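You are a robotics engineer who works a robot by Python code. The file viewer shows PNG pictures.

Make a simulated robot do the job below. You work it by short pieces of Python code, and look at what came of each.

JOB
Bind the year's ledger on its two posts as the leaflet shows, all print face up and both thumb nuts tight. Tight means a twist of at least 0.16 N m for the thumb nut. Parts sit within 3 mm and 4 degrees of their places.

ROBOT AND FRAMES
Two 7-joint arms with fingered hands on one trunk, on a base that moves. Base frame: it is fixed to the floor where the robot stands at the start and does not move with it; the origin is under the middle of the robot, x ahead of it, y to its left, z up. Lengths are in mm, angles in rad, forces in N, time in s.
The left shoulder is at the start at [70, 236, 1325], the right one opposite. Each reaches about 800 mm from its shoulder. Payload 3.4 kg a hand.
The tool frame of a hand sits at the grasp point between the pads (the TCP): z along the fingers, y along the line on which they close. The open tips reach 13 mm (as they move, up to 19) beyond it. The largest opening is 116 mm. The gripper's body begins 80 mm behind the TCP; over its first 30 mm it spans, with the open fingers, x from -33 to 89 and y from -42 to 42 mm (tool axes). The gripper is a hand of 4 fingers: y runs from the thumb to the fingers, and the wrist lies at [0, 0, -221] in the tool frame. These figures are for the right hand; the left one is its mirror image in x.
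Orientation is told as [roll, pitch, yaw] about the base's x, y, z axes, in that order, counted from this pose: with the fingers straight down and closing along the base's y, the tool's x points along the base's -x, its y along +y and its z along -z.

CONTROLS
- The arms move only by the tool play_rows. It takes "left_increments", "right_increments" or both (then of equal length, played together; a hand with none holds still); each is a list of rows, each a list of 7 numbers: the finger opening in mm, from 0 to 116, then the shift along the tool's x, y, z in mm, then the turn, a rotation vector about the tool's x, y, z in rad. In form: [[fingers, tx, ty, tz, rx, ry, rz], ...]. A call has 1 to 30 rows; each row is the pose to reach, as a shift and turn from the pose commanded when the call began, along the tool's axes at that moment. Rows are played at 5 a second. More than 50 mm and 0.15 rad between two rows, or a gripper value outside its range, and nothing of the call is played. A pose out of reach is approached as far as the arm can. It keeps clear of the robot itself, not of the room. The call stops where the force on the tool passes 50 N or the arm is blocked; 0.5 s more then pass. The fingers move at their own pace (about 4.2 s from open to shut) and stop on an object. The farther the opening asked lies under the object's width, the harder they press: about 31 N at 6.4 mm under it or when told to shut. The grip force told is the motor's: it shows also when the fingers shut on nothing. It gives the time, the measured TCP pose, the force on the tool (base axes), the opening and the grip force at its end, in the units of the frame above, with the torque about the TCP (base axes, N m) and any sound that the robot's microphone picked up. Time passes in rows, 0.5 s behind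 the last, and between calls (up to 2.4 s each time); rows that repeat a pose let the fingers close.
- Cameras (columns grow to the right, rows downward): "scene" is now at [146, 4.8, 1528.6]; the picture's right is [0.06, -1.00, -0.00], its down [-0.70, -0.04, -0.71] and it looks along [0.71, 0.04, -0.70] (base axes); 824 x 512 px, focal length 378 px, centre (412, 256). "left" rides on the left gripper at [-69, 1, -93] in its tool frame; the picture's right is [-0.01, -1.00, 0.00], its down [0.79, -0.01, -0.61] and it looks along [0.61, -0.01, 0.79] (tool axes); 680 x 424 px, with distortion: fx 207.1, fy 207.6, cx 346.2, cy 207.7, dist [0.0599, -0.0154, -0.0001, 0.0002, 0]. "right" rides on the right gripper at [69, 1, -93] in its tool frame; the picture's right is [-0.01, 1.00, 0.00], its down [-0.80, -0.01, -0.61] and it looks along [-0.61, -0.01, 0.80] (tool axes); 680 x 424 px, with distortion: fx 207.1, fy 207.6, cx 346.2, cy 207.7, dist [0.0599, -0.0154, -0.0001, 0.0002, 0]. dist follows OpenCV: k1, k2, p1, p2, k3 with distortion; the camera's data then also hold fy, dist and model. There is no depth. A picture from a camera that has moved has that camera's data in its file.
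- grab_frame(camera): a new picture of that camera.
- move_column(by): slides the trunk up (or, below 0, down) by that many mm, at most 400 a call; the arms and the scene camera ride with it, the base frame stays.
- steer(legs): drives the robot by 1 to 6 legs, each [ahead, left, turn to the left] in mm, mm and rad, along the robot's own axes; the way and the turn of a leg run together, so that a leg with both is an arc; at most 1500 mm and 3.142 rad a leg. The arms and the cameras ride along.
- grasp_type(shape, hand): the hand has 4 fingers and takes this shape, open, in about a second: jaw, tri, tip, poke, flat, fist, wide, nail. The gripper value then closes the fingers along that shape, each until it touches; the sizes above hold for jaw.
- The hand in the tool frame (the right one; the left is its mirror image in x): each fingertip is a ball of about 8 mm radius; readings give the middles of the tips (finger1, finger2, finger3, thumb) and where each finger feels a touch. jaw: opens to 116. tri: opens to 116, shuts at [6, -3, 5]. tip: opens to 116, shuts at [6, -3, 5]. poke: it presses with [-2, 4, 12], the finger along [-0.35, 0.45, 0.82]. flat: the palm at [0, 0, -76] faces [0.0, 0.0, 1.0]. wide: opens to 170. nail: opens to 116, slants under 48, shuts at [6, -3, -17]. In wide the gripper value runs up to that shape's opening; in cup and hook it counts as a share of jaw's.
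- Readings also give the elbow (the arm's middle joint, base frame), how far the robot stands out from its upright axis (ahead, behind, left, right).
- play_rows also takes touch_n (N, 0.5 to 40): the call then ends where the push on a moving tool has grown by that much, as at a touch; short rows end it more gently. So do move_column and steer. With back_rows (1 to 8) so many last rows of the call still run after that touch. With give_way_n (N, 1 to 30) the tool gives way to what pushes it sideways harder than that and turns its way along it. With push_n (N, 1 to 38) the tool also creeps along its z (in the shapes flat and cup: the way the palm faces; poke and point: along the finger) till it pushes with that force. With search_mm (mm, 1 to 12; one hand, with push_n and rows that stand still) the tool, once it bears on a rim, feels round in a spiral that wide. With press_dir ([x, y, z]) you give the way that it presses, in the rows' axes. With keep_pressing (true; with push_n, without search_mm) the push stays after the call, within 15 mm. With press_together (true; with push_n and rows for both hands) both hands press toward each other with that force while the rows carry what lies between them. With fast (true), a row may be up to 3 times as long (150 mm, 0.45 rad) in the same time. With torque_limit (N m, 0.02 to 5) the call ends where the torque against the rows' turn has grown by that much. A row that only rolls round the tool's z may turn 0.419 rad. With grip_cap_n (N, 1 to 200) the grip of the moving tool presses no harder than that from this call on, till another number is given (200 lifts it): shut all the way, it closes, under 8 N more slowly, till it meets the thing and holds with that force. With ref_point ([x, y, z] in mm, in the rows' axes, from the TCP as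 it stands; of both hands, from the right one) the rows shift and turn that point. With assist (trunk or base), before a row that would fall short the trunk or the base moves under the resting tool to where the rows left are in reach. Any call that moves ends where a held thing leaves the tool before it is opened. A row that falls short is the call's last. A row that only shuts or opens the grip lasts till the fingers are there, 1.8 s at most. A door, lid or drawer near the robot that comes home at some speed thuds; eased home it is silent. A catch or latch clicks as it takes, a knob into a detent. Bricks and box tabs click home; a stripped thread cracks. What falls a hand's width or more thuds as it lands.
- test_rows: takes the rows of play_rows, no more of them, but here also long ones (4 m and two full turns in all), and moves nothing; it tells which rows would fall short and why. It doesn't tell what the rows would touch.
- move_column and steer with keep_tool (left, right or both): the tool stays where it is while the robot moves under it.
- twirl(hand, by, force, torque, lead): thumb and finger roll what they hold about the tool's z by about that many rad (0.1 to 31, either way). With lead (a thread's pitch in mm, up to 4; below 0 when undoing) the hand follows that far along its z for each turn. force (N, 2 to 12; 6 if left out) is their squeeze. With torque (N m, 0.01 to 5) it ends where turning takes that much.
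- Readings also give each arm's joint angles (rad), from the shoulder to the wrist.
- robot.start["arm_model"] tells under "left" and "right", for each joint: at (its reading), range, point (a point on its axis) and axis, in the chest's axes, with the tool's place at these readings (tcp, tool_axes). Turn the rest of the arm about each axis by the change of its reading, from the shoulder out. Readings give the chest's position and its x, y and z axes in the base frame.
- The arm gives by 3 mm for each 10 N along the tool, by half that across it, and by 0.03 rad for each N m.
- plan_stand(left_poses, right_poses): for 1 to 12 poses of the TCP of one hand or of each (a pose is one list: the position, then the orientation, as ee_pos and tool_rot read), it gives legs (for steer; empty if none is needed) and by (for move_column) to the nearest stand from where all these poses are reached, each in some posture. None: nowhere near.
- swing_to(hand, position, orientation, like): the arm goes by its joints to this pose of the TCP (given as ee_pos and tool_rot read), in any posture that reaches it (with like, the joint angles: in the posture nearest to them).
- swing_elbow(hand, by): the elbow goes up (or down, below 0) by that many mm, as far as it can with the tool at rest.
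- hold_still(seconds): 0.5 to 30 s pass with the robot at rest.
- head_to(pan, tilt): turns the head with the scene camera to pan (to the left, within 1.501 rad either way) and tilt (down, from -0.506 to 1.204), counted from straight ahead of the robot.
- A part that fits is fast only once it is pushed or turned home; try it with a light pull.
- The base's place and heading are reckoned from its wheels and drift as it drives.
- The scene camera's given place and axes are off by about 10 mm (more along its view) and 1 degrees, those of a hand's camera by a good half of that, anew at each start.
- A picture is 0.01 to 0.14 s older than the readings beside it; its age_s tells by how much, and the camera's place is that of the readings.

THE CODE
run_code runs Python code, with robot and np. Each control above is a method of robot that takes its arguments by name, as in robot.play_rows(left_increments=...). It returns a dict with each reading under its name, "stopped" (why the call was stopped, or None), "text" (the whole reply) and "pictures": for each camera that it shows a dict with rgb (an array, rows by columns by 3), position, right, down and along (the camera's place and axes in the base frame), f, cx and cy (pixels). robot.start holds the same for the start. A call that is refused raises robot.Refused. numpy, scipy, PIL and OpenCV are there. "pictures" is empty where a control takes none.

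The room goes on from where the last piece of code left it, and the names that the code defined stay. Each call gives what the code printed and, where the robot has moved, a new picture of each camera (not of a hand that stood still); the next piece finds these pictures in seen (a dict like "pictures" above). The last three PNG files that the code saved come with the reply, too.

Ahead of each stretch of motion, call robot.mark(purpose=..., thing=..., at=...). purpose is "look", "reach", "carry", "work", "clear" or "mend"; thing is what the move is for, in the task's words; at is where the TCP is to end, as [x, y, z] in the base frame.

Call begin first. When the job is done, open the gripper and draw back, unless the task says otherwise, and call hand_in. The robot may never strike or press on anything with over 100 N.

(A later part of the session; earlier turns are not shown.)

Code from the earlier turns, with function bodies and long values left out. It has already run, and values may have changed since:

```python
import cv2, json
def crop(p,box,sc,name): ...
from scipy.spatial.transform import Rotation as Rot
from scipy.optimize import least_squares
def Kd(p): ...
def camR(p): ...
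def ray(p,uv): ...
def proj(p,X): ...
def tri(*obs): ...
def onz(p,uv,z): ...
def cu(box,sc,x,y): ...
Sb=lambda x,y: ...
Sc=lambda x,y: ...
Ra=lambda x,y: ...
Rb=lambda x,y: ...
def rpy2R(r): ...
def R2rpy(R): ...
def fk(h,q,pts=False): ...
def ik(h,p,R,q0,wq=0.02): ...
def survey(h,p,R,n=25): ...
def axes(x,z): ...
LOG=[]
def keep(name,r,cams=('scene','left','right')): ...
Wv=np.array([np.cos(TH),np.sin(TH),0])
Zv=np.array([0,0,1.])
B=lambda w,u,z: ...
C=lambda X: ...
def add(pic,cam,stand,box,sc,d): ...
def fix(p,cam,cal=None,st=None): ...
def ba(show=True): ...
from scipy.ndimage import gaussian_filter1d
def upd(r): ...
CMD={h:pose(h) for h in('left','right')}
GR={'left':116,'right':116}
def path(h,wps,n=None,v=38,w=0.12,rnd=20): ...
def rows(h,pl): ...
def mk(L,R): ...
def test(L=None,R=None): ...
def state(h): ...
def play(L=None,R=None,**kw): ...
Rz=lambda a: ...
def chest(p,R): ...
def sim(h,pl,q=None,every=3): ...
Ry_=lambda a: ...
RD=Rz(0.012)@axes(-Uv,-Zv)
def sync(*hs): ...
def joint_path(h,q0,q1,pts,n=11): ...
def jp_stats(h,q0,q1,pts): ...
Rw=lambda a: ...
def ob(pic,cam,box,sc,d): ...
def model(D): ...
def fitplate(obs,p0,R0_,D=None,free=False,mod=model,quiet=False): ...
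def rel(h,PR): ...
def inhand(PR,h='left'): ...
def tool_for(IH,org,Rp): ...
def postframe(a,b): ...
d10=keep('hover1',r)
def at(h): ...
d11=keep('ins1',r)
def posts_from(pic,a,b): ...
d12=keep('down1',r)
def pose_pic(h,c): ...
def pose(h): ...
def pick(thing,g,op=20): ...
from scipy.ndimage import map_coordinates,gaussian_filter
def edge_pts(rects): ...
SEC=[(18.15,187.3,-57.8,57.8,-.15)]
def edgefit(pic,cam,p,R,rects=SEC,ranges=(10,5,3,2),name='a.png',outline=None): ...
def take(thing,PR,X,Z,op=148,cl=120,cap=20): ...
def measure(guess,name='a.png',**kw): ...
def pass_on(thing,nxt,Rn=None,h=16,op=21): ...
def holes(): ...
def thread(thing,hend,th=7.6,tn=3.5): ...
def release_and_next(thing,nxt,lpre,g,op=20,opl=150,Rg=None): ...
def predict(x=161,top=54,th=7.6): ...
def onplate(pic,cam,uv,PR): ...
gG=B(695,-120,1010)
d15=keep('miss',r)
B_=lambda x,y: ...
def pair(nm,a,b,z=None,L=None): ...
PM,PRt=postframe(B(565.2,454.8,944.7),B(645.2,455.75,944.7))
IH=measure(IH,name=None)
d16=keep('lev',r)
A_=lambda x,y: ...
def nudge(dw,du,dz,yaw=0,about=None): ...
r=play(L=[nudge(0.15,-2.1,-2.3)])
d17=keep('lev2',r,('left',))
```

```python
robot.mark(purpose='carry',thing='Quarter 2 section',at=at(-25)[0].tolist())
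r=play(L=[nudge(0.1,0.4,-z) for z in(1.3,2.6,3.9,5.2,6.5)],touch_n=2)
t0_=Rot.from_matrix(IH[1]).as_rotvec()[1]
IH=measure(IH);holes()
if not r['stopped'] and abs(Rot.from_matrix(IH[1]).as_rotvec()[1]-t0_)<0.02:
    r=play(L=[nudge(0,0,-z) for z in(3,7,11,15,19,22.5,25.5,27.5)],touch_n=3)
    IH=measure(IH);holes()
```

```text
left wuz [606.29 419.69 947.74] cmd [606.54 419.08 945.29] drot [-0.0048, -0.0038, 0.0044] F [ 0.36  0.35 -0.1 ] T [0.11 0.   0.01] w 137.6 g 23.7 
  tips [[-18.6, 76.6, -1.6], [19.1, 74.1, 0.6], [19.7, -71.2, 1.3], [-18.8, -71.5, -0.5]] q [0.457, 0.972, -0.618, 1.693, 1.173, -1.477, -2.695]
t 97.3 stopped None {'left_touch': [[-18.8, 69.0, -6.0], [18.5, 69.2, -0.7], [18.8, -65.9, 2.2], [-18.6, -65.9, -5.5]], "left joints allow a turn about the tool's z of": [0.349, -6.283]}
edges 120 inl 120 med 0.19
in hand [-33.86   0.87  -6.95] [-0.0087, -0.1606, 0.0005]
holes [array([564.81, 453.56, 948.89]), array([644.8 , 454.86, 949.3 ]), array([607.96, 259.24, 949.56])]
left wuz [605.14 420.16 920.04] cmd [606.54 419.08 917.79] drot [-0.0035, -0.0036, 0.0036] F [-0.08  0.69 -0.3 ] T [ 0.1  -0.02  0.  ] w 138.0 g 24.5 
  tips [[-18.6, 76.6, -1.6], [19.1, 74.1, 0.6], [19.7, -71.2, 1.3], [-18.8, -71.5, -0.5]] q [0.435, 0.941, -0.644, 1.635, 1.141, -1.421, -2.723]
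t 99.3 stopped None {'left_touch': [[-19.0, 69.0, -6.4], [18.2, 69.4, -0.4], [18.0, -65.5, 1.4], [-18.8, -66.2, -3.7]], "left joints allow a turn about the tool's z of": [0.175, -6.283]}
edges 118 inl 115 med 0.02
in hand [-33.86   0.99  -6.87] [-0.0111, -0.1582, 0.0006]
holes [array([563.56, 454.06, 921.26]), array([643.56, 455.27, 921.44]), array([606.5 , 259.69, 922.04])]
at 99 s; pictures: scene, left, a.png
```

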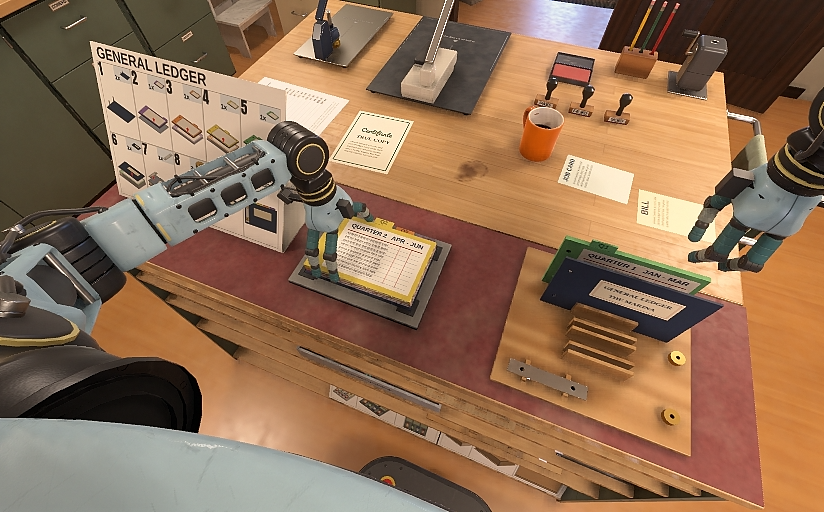

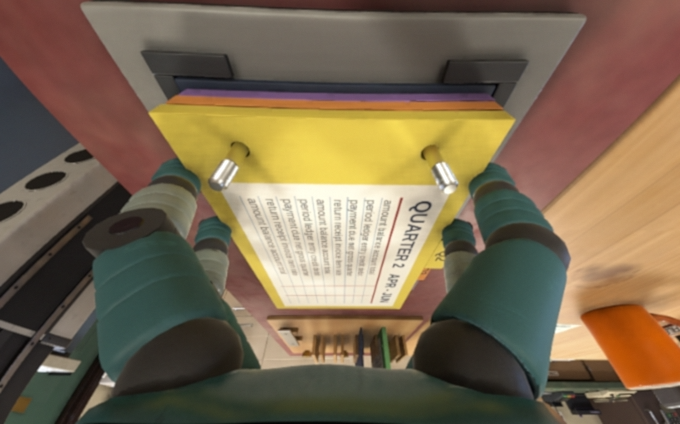

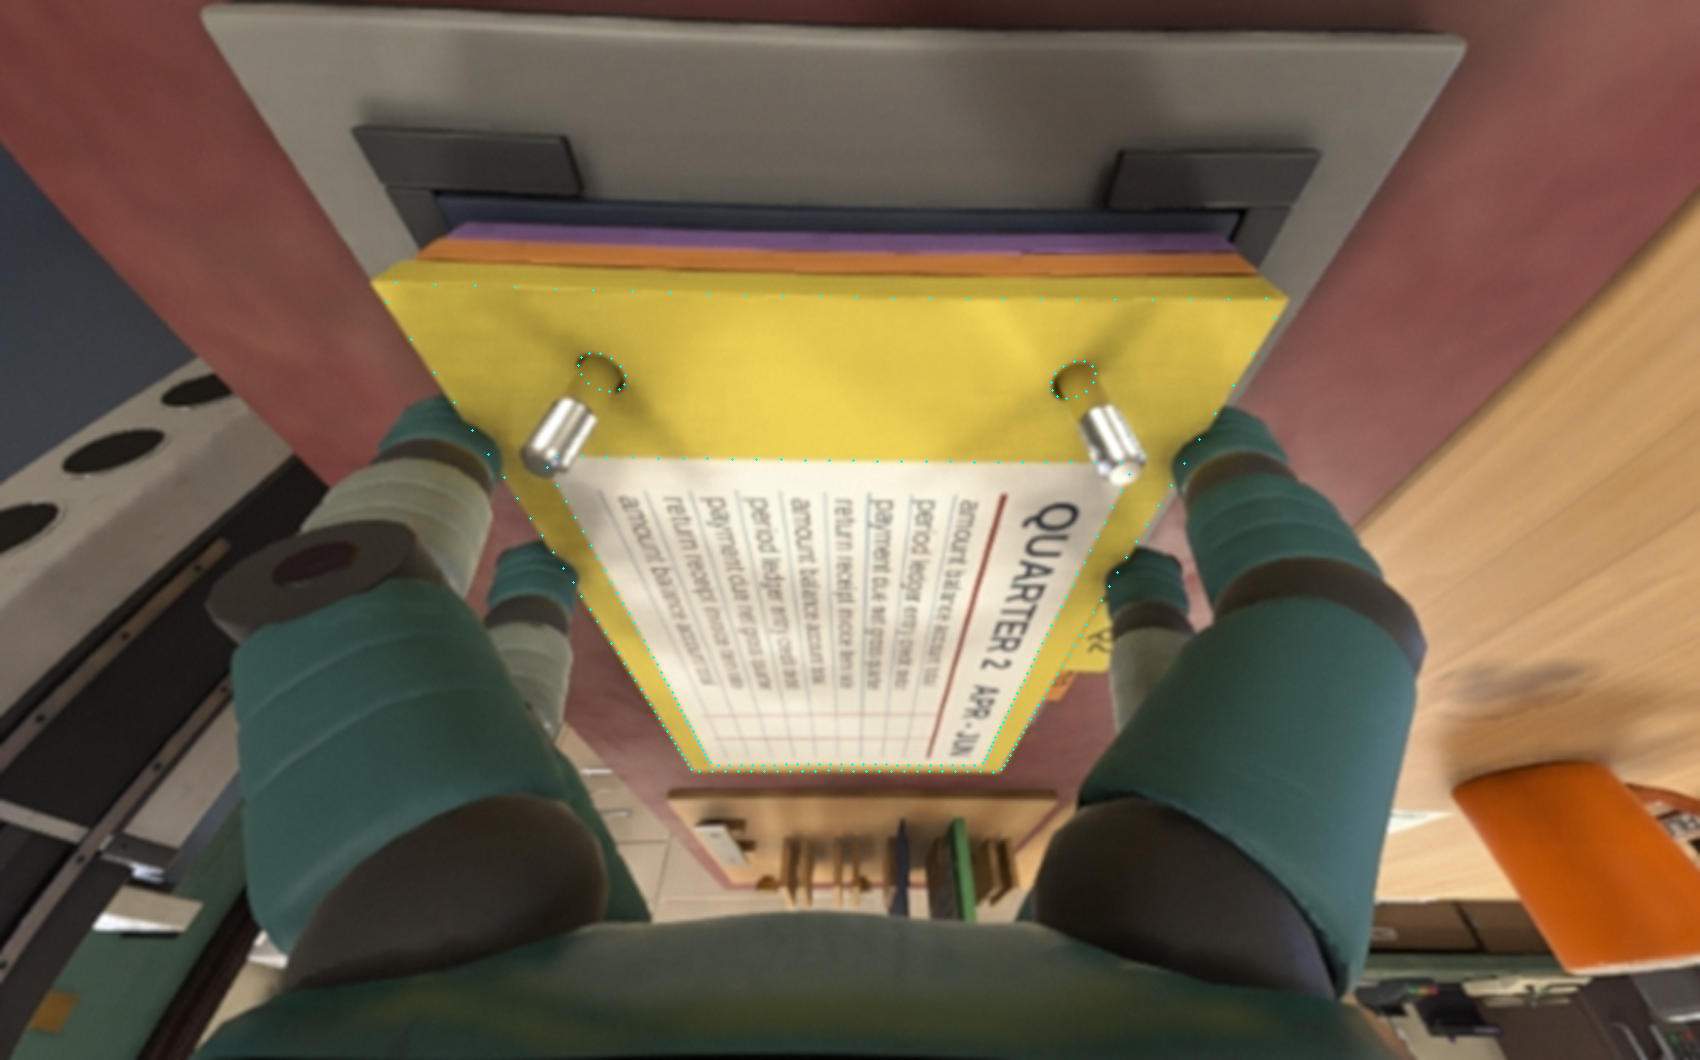

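```python
d18=keep('q2down',r);d18['IH']=IH
r=release_and_next('Quarter 2 section','Quarter 1 section',B(572,186,1044),gG,op=19)
d19=keep('q2free',r)
HR=B(612,115,1100)
pR=path('right',[(B(695,-116,1185),RD,0),(B(614,10,1185),RD,0),(HR,RD,0)],v=30,rnd=14)
test(None,pR);print([C(p).round().tolist() for p,_,_ in pR])
```

```text
left wuz [ 572.97  186.91 1046.51] cmd [ 572.  186. 1044.] drot [-0.0028, 0.0025, -0.0012] F [0.89 0.11 0.2 ] T [-0.02  0.02 -0.03] w 149.2 g 0.0 
  tips [[-18.7, 81.5, -6.0], [19.3, 82.5, -6.0], [19.1, -83.2, -6.4], [-19.1, -82.8, -5.2]] q [-0.019, 0.536, -1.121, 2.07, -1.365, -1.189, -1.566]
right wuz [ 697.5  -120.53 1010.09] cmd [ 695. -120. 1010.] drot [0.0022, -0.0042, -0.0006] F [-0.17 -0.22  0.  ] T [0.04 0.01 0.03] w 20.1 g 0.1 
  tips [[19.1, 18.9, 4.9], [-19.3, 18.4, 5.2], [-19.6, -17.9, 4.9], [17.8, -18.0, 3.4]] q [1.637, 0.668, -1.967, 1.365, -1.443, 1.229, 0.653]
t 104.9 stopped None {"left joints allow a turn about the tool's z of": [1.396, -4.538], "right joints allow a turn about the tool's z of": [2.269, -3.665]}
right wuz [ 697.26 -120.49 1009.72] cmd [ 695. -120. 1010.] drot [0.0029, -0.0029, -0.0003] F [-1.03  0.18 -0.3 ] T [ 0.03  0.02 -0.01] w 5.4 g 31.0 
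  tips [[18.7, 8.7, 4.0], [-18.4, 8.8, 4.1], [-18.7, -7.4, 3.3], [18.1, -8.5, 2.9]] q [1.635, 0.668, -1.967, 1.365, -1.443, 1.229, 0.653]
t 106.4 stopped None {'left_mean force': [0.3, -0.09, 0.12], 'right_mean force': [-0.22, 0.04, 0.12], 'right_touch': [[19.2, 3.4, 4.8], [-18.7, 4.1, 4.0], [-19.6, -3.9, 4.1], [18.5, -4.1, 3.2]], "right joints allow a turn about the tool's z of": [2.269, -3.665]}
every row is in reach
right fingertips at the last pose, as now bent (base frame): [[611.0, 23.0, 1095.0], [615.0, 61.0, 1095.0], [632.0, 59.0, 1095.0], [628.0, 22.0, 1096.0]]
[[695.0, -120.0, 1021.0], [695.0, -119.0, 1043.0], [695.0, -119.0, 1071.0], [695.0, -118.0, 1099.0], [695.0, -117.0, 1127.0], [695.0, -117.0, 1155.0], [692.0, -112.0, 1179.0], [680.0, -93.0, 1185.0], [665.0, -70.0, 1185.0], [650.0, -46.0, 1185.0], [635.0, -22.0, 1185.0], [621.0, 1.0, 1184.0], [614.0, 24.0, 1173.0], [613.0, 46.0, 1156.0], [613.0, 68.0, 1138.0], [612.0, 90.0, 1120.0], [612.0, 107.0, 1107.0], [612.0, 115.0, 1100.0]]
at 106 s; pictures: scene, right, left
```

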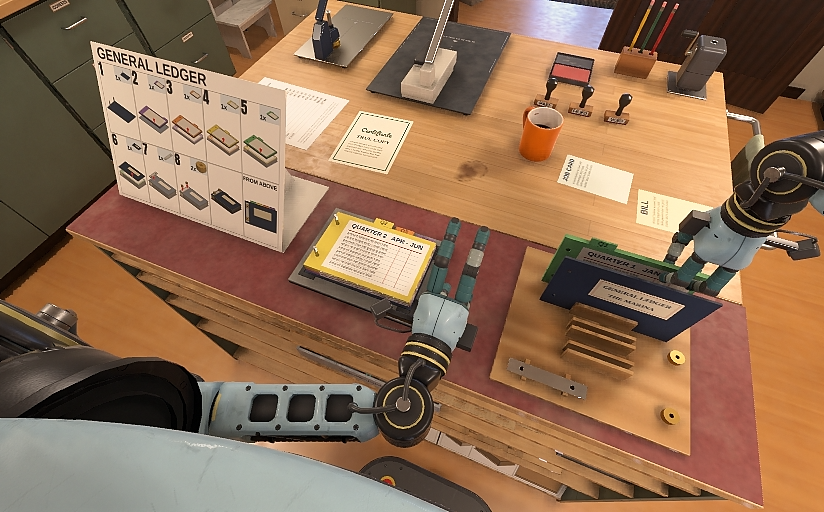

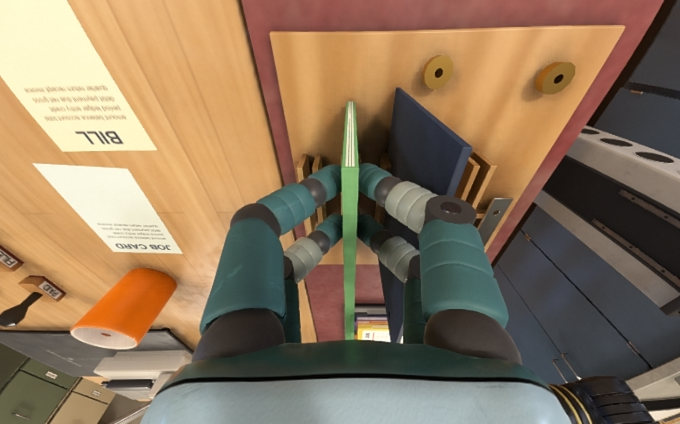

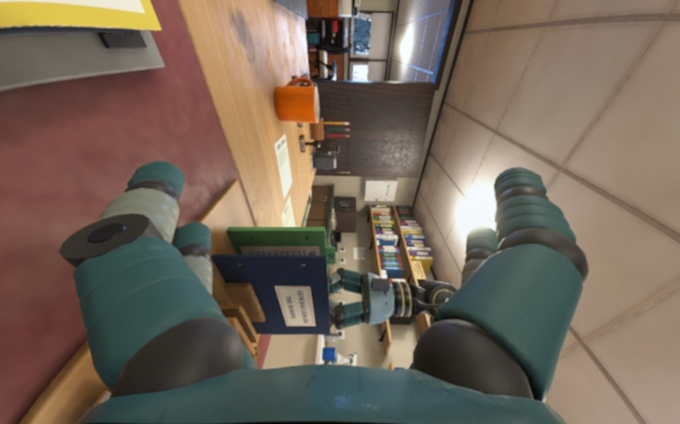

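```python
robot.mark(purpose='carry',thing='Quarter 1 section',at=HR.tolist())
r=play(R=pR)
d20=keep('ho4',r)
g0=predict();PR=edgefit(d20['left'],'left',g0[0]+Wv*2,g0[1]);print(rel('left',PR),rel('left',g0))
```

```text
right wuz [ 613.    114.23 1098.44] cmd [ 612.  115. 1100.] drot [-0.0021, 0.0014, -0.0009] F [-0.23  0.27 -2.2 ] T [-0.13 -0.02 -0.01] w 6.2 g 30.8 
  tips [[18.7, 8.7, 4.0], [-18.4, 8.8, 4.1], [-18.7, -7.4, 3.3], [18.1, -8.5, 2.9]] q [1.806, 0.213, -1.862, 1.51, -1.323, 1.354, 1.223]
t 110.5 stopped None {'right_touch': [[18.8, 4.3, 4.0], [-18.9, 4.1, 3.5], [-19.3, -4.8, 4.4], [18.5, -4.0, 2.9]], "right joints allow a turn about the tool's z of": [2.094, -4.189]}
edges 107 inl 106 med 0.19
(array([-85.52,   5.04,  38.21]), [0.0175, 0.0049, -0.0237]) (array([-86.2 ,   2.53,  37.72]), [0.0026, -0.0009, 0.0036])
at 111 s; pictures: scene, right, a.png
```

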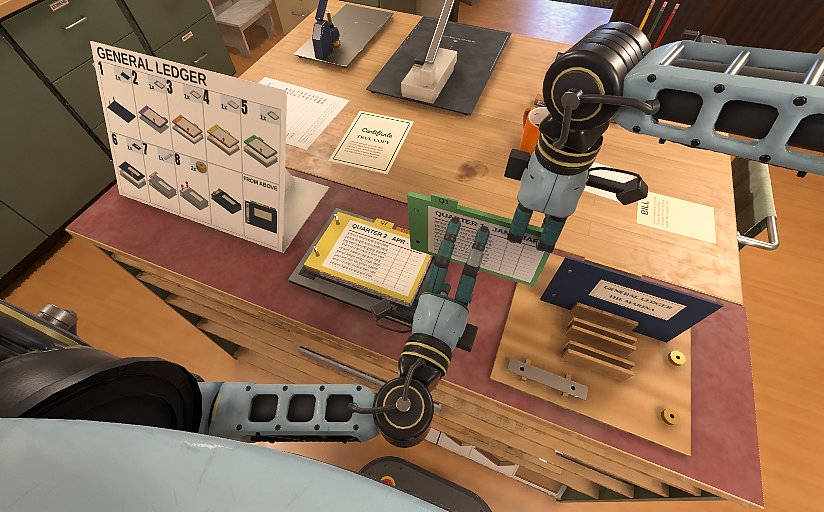

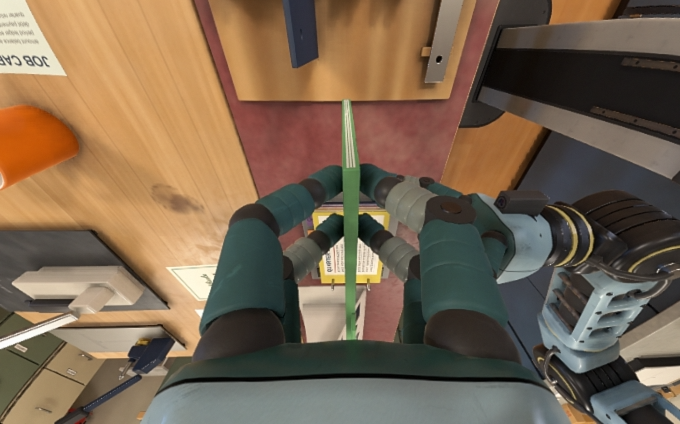

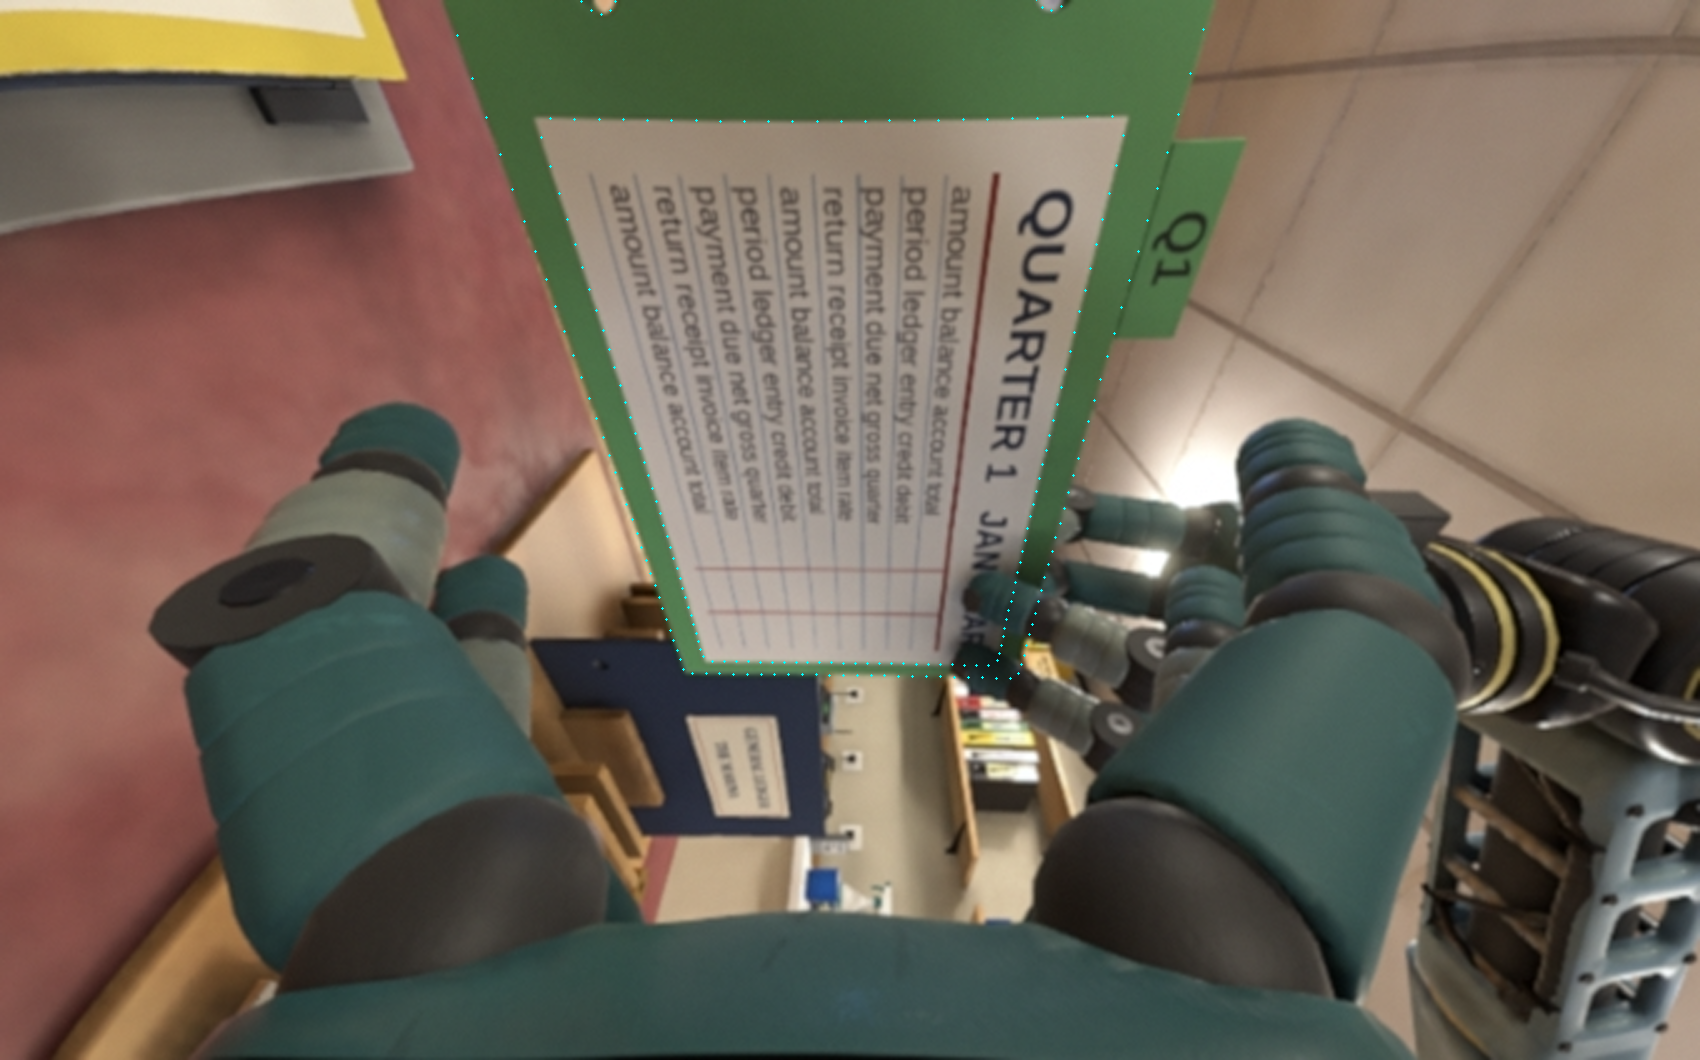

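```python
tb=onplate(d20['left'],'left',(1172/2.5,338/2.5),PR);print(tb)
X=max(89,tb[0]+29.5)
r=take('Quarter 1 section',PR,X,8,cap=24)
IH=measure((np.array([-X-1,0,-4.]),np.eye(3)),name='b.png')
gN=B(651,-130,1016.5)
if len(r.get('left_touch',[]))==4 and -7<IH[0][2]<-1.5:
    r=pass_on('Quarter 1 section',gN+Zv*70,h=14,op=18)
    IH=measure(IH);holes()
    d21=keep('hover4',r);d21['IH']=IH
```

```text
[ 60.25 -81.2   -0.  ]
left wuz [ 615.59  184.62 1043.9 ] cmd [ 616.4   184.7  1044.33] drot [0.0026, 0.0001, 0.005] F [ 0.29  0.14 -0.6 ] T [0.02 0.01 0.01] w 149.5 g 0.0 
  tips [[-19.2, 83.6, -6.0], [19.3, 82.5, -6.0], [19.6, -82.3, -4.6], [-19.1, -82.8, -5.2]] q [0.068, 0.476, -1.068, 1.96, -1.309, -1.119, -1.527]
t 112.7 stopped None {'right_touch': [[18.6, 3.7, 3.8], [-19.1, 3.8, 4.3], [-19.5, -3.7, 3.6], [16.8, -3.5, 2.2]], "left joints allow a turn about the tool's z of": [1.571, -4.538]}
left wuz [ 615.46  184.12 1044.79] cmd [ 616.4   184.7  1044.33] drot [0.0004, -0.0035, 0.0028] F [-2.01  0.77  1.5 ] T [ 0.02 -0.12 -0.01] w 134.5 g 23.7 
  tips [[-19.8, 75.4, -1.1], [19.3, 75.9, -0.1], [19.0, -73.1, -0.1], [-19.0, -73.4, 0.4]] q [0.068, 0.478, -1.07, 1.957, -1.314, -1.119, -1.522]
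t 114.1 stopped None {'left_mean force': [-1.63, 0.23, 0.29], 'left_touch': [[-19.0, 67.3, -4.0], [18.3, 68.4, -3.8], [18.5, -67.5, -5.2], [-19.4, -67.1, -3.7]], 'right_mean force': [1.86, -0.21, -2.51], 'right_touch': [[18.9, 4.1, 4.1], [-18.9, 4.1, 4.2], [-18.7, -4.0, 4.0], [18.3, -3.9, 2.9]], "left joints allow a turn about the tool's z of": [1.571, -4.538]}
edges 103 inl 99 med 0.19
in hand [-89.92   0.65  -2.32] [0.0051, 0.0162, -0.0029]
left wuz [606.65 362.84 954.67] cmd [606.65 365.42 954.92] drot [-0.0011, -0.0003, 0.0007] F [ 0.14 -0.29  0.3 ] T [0.01 0.01 0.  ] w 134.4 g 24.2 
  tips [[-19.8, 75.4, -1.1], [19.3, 75.9, -0.1], [19.0, -73.1, -0.1], [-19.0, -73.4, 0.4]] q [0.501, 0.719, -0.63, 1.756, 0.852, -1.749, -2.534]
right wuz [ 652.46 -130.75 1083.52] cmd [ 651.  -130.  1086.5] drot [0.0018, 0.0004, -0.0017] F [ 0.6  -0.83  0.5 ] T [-0.01 -0.01 -0.01] w 19.3 g 0.1 
  tips [[19.0, 17.6, 5.3], [-19.1, 16.5, 3.7], [-18.6, -16.7, 4.8], [18.4, -17.0, 4.1]] q [1.822, 0.859, -1.946, 1.667, -1.426, 1.372, 0.75]
t 119.5 stopped None {'left_touch': [[-19.0, 69.2, -4.6], [18.6, 69.7, -3.6], [19.1, -66.5, -4.3], [-18.7, -65.5, -3.4]], "left joints allow a turn about the tool's z of": [0.524, -5.934], "right joints allow a turn about the tool's z of": [2.269, -3.665]}
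edges 120 inl 106 med 0.03
in hand [-89.95   1.29  -2.99] [0.0159, 0.0041, -0.0023]
holes [array([564.51, 452.24, 958.57]), array([644.5 , 453.19, 959.47]), array([606.83, 257.74, 956.87])]
at 120 s; pictures: scene, right, left, b.png, a.png
```

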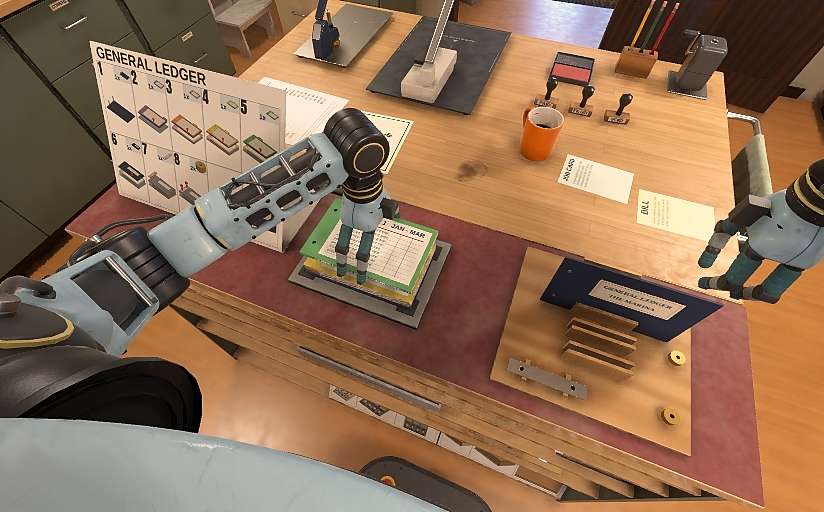

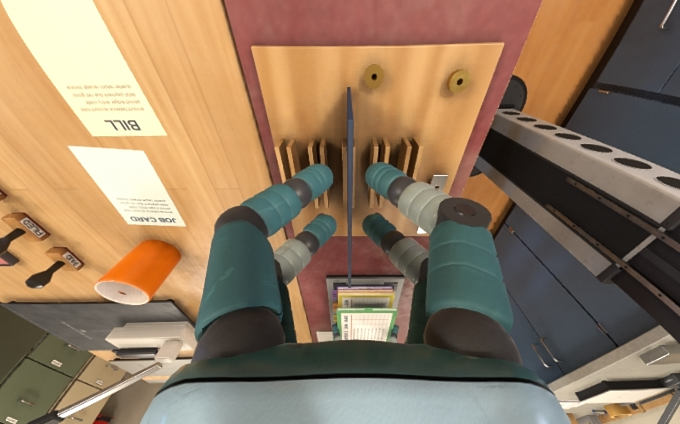

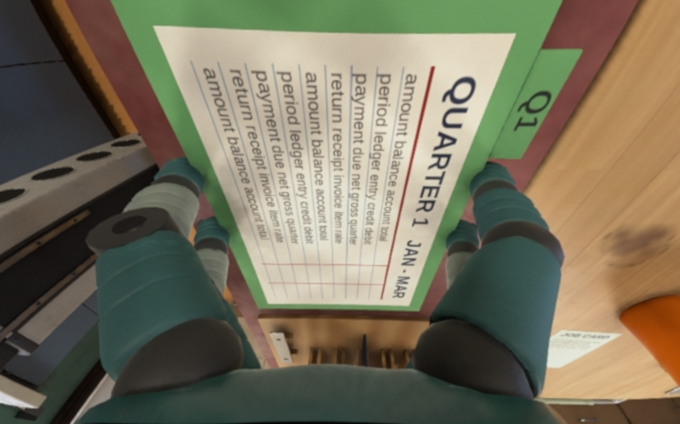

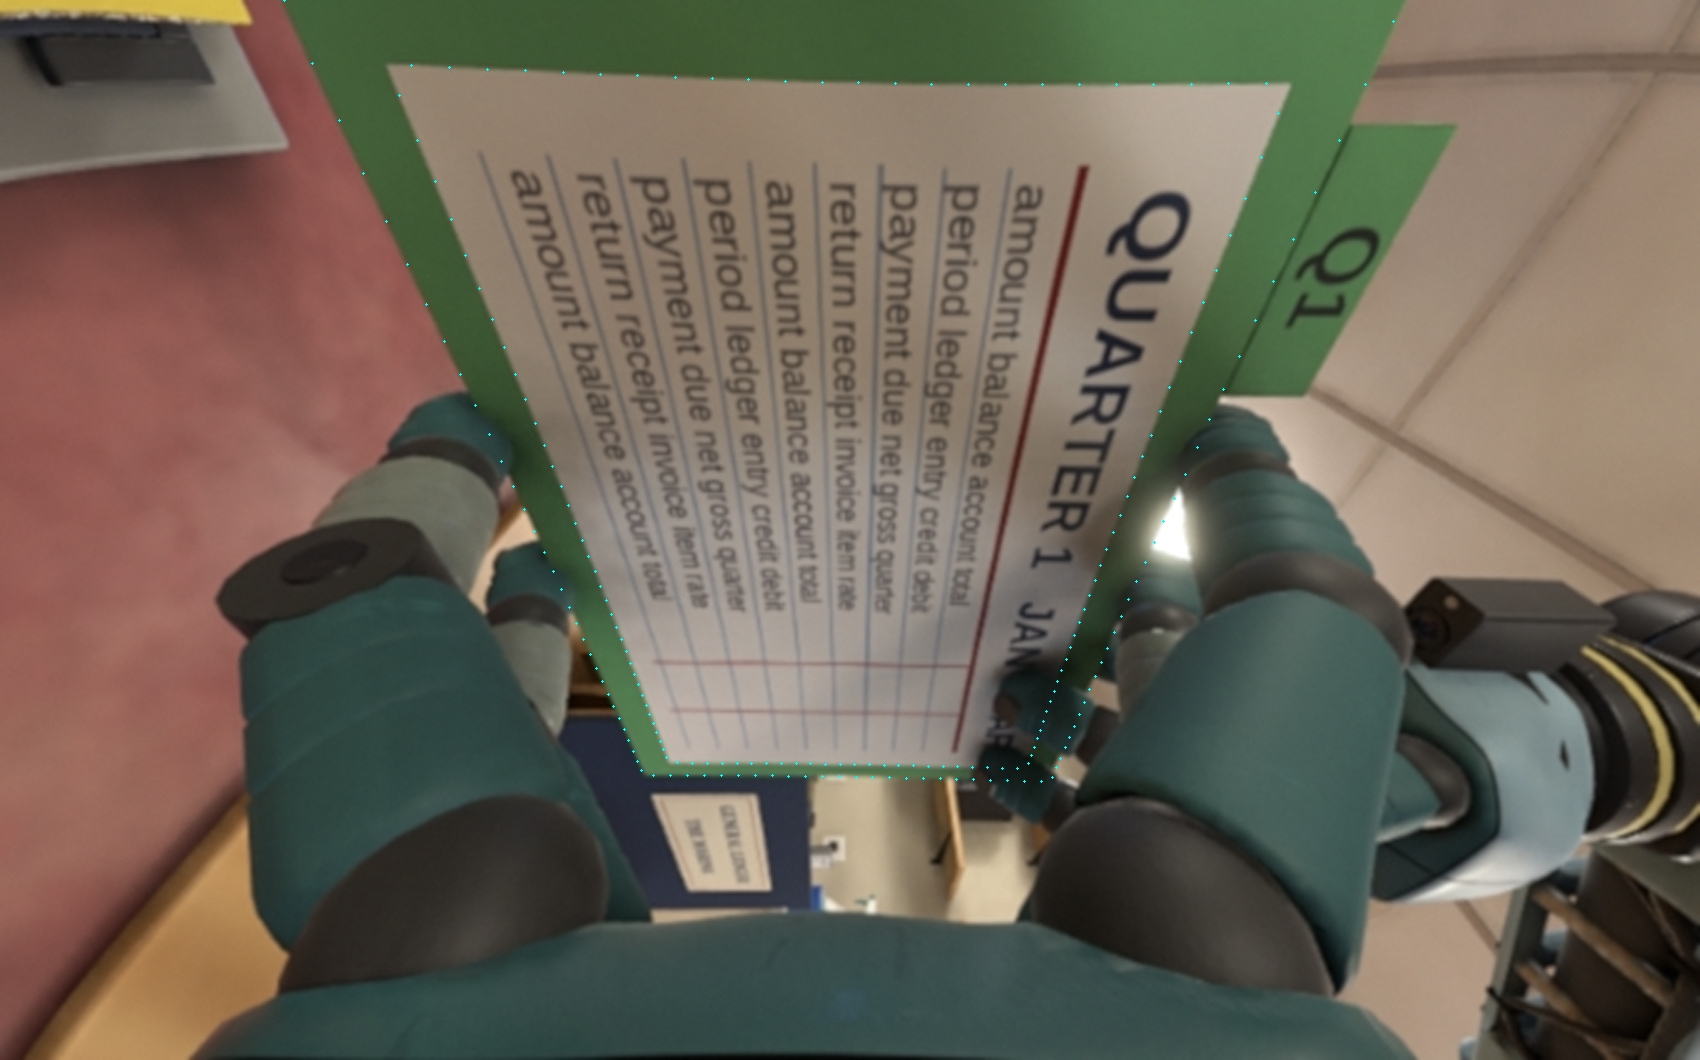

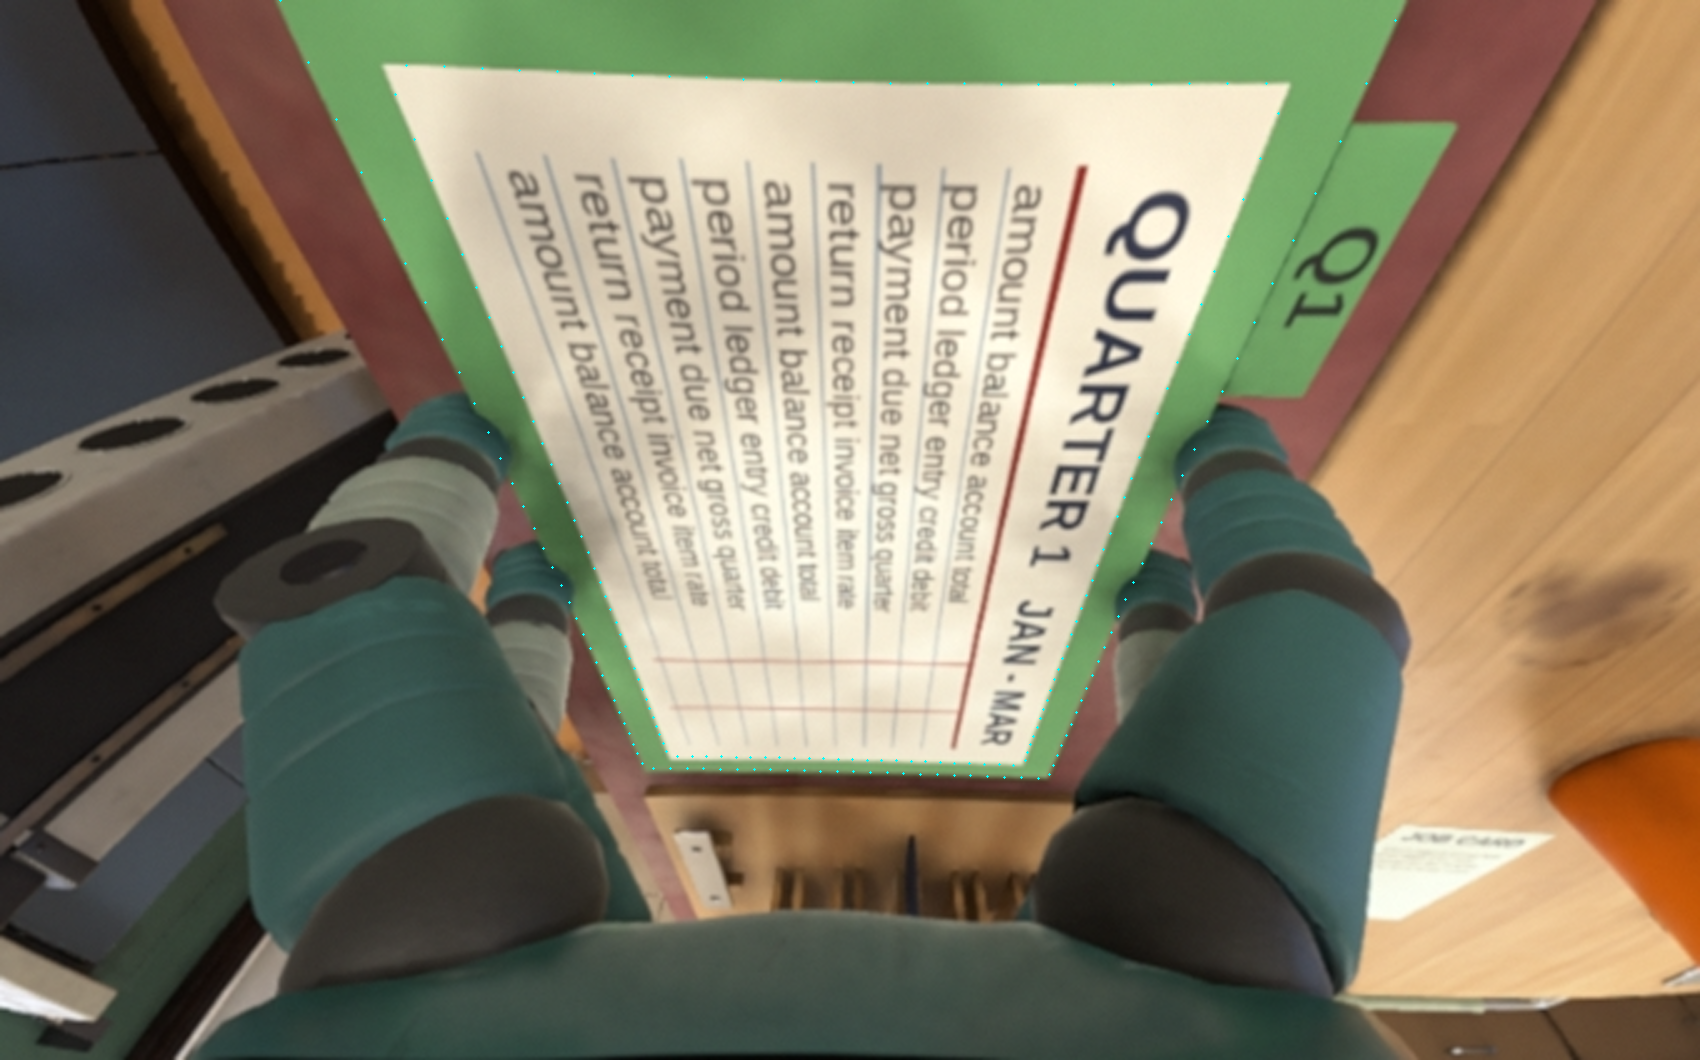

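```python
REF=d19['scene'];REFf=fix(REF,'scene')
def gray(p): return gaussian_filter(p['rgb'].astype(np.float32),(0.8,0.8,0))
msk=np.zeros((512,824),np.uint8)
for a,b in[((289,279),(416,327)),((417,326),(450,250)),((289,279),(297,268))]: cv2.line(msk,a,b,1,7)
cv2.circle(msk,(283,251),4,1,-1)
yy,xx=np.nonzero(msk);G0=gray(REF)[yy,xx]
def shift(pic):
    G=gray(pic)
    f=lambda x:(np.stack([map_coordinates(G[...,c],[yy+x[1],xx+x[0]],order=3) for c in range(3)],1)*x[2]-G0).ravel()
    return least_squares(f,[0.01,0.01,1],loss='soft_l1',f_scale=4,diff_step=None,x_scale=[1,1,.1],jac=lambda x:np.array([(f(x+e)-f(x-e))/0.02 for e in np.eye(3)*0.01]).T).x[:2]
def scenefit(pic,p,R,rects=SEC,free=2):
    sh=shift(pic);pf=dict(REFf);pf['cx']+=sh[0];pf['cy']+=sh[1]
    wh=gaussian_filter(pic['rgb'].astype(float).min(2),0.6);Pm,Nm=edge_pts(rects);Tm=np.cross(Nm,[0,0,1])
    Pm=np.r_[Pm,Pm+Tm*1.6,Pm-Tm*1.6];Nm=np.r_[Nm,Nm,Nm];Tm=np.r_[Tm,Tm,Tm]
    for rg in(2,1.2,1):
        uv=proj(pf,p+Pm@R.T);tg=proj(pf,p+(Pm+Tm*.5)@R.T)-uv;tg/=np.linalg.norm(tg,axis=1)[:,None];n=np.c_[-tg[:,1],tg[:,0]]
        n*=np.sign(((proj(pf,p+(Pm+Nm*.5)@R.T)-uv)*n).sum(1))[:,None]
        ss=np.arange(-rg-.5,rg+.51,.05);S=uv[:,None]+ss[None,:,None]*n[:,None]
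        v=map_coordinates(wh,[S[...,1]-.5,S[...,0]-.5],order=3);g=-np.gradient(v,axis=1)
        k=g.argmax(1);st=g.max(1);ok=(st>0.6*np.percentile(st,75))&(k>2)&(k<len(ss)-3);tgt=uv+ss[k][:,None]*n
        f=lambda x:(((proj(pf,p+np.r_[x,0]+Pm@R.T)-tgt)*n).sum(1))[ok]
        q=least_squares(f,np.zeros(2),loss='soft_l1',f_scale=.2);p=p+np.r_[q.x,0]
    return p,sh,ok.sum(),np.median(np.abs(q.fun))
def both(d,guess,**kw):
    p,R=pose_pic('left',d['left']);a,b=edgefit(d['left'],'left',p+R@guess[0],R@guess[1],name=None,**kw)
    q,sh,n,m=scenefit(d['scene'],a,b,**kw);print(d['name'],'hand',C(a),'scene',C(q),'shift',sh,n,round(m,2),'yaw %.4f'%C(b[:,0])[0]);return a,b,q
g1=(np.array([-66,0,-1.]),np.eye(3))
for d,g in[(d10,g1),(d11,g1),(d12,g1),(d15,d18['IH']),(d16,d18['IH']),(d18,d18['IH']),(d21,IH)]: both(d,g)
print('Q2 at rest',C(scenefit(REF,PM-Zv*25.1,PRt)[0]))
```

```text
edges 120 inl 120 med 0.20
hover1 hand [607.91 456.75 966.74] scene [605.76 681.77 966.74] shift [-4.19 -1.53] 89 0.25 yaw 0.0157
edges 120 inl 120 med 0.19
ins1 hand [605.24 454.79 942.1 ] scene [605.36 461.38 942.1 ] shift [-4.08 -1.49] 161 0.11 yaw 0.0161
edges 120 inl 120 med 0.19
down1 hand [605.05 454.03 904.  ] scene [606.01 455.19 904.  ] shift [-4.13 -1.62] 163 0.14 yaw 0.0181
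edges 120 inl 120 med 0.18
miss hand [604.15 454.72 952.27] scene [604.94 460.41 952.27] shift [-4.18 -1.16] 209 0.1 yaw 0.0155
edges 120 inl 119 med 0.17
lev hand [604.68 457.71 956.38] scene [604.35 460.64 956.38] shift [-3.84 -1.18] 207 0.15 yaw 0.0159
edges 118 inl 115 med 0.02
q2down hand [603.54 454.65 921.34] scene [603.54 455.15 921.34] shift [-3.7 -1.1] 208 0.15 yaw 0.0153
edges 120 inl 106 med 0.02
hover4 hand [604.47 452.71 959.05] scene [604.04 979.79 959.05] shift [-4.17 -1.47] 131 0.25 yaw 0.0120
Q2 at rest [604.12 455.32 919.6 ]
at 120 s; pictures: none, as the robot has not moved
```

```python
REF=d12['scene'];REFf=fix(REF,'scene');G0=gray(REF)[yy,xx]
for d,g in[(d10,g1),(d11,g1),(d12,g1),(d15,d18['IH']),(d16,d18['IH']),(d18,d18['IH']),(d21,IH)]: both(d,g)
```

```text
edges 120 inl 120 med 0.20
hover1 hand [607.91 456.75 966.74] scene [608.02 456.69 966.74] shift [-0.05  0.11] 246 0.1 yaw 0.0157
edges 120 inl 120 med 0.19
ins1 hand [605.24 454.79 942.1 ] scene [605.47 455.28 942.1 ] shift [-0.05  0.09] 251 0.1 yaw 0.0161
edges 120 inl 120 med 0.19
down1 hand [605.05 454.03 904.  ] scene [606.12 454.9  904.  ] shift [-0.  0.] 246 0.1 yaw 0.0181
edges 120 inl 120 med 0.18
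miss hand [604.15 454.72 952.27] scene [604.1  455.17 952.27] shift [-0.22  0.43] 291 0.1 yaw 0.0155
edges 120 inl 119 med 0.17
lev hand [604.68 457.71 956.38] scene [604.61 457.26 956.38] shift [0.03 0.37] 323 0.15 yaw 0.0159
edges 118 inl 115 med 0.02
q2down hand [603.54 454.65 921.34] scene [603.73 454.98 921.34] shift [0.05 0.41] 319 0.14 yaw 0.0153
edges 120 inl 106 med 0.02
hover4 hand [604.47 452.71 959.05] scene [605.87 453.03 959.05] shift [-0.14  0.14] 274 0.25 yaw 0.0120
at 120 s; pictures: none, as the robot has not moved
```

```python
def line_w(pic,w0,z,us,sign):
    # place of a counter edge (along u) as this picture sees it
    pf=fix(pic,'left');im=gaussian_filter(pic['rgb'].astype(float),(.6,.6,0));ws=np.arange(-12,12.01,.1);out=[]
    for u in us:
        uv=proj(pf,[B(w0+w-0.012*(u-400),u,z) for w in ws]);v=map_coordinates(im[...,1],[uv[:,1]-.5,uv[:,0]-.5],order=3)
        out.append(w0+ws[(sign*gaussian_filter1d(v,4,order=1)).argmax()])
    return np.median(out),np.std(out)
for d in(d10,d11,d12,d15,d16,d17,d18,d21):
    print(d['name'],np.array(line_w(d['left'],455,883,np.arange(395,425,2),-1)),np.array(line_w(d['left'],772,883,np.arange(395,425,2),1)))
crop(d21['scene'],(285,185,465,335),8,'a.png');crop(d21['right'],(320,270,410,345),12,'b.png')
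```

```text
hover1 [450.9    0.06] [774.4    0.16]
ins1 [445.     0.09] [773.5    0.17]
down1 [455.6    5.14] [770.6    0.21]
miss [453.     3.95] [771.8    1.23]
lev [452.5    5.02] [772.     1.44]
lev2 [452.7    4.61] [774.3    1.43]
q2down [451.9    3.23] [773.4    0.82]
hover4 [450.9    0.06] [772.8    0.86]
at 120 s; pictures: a.png, b.png
```

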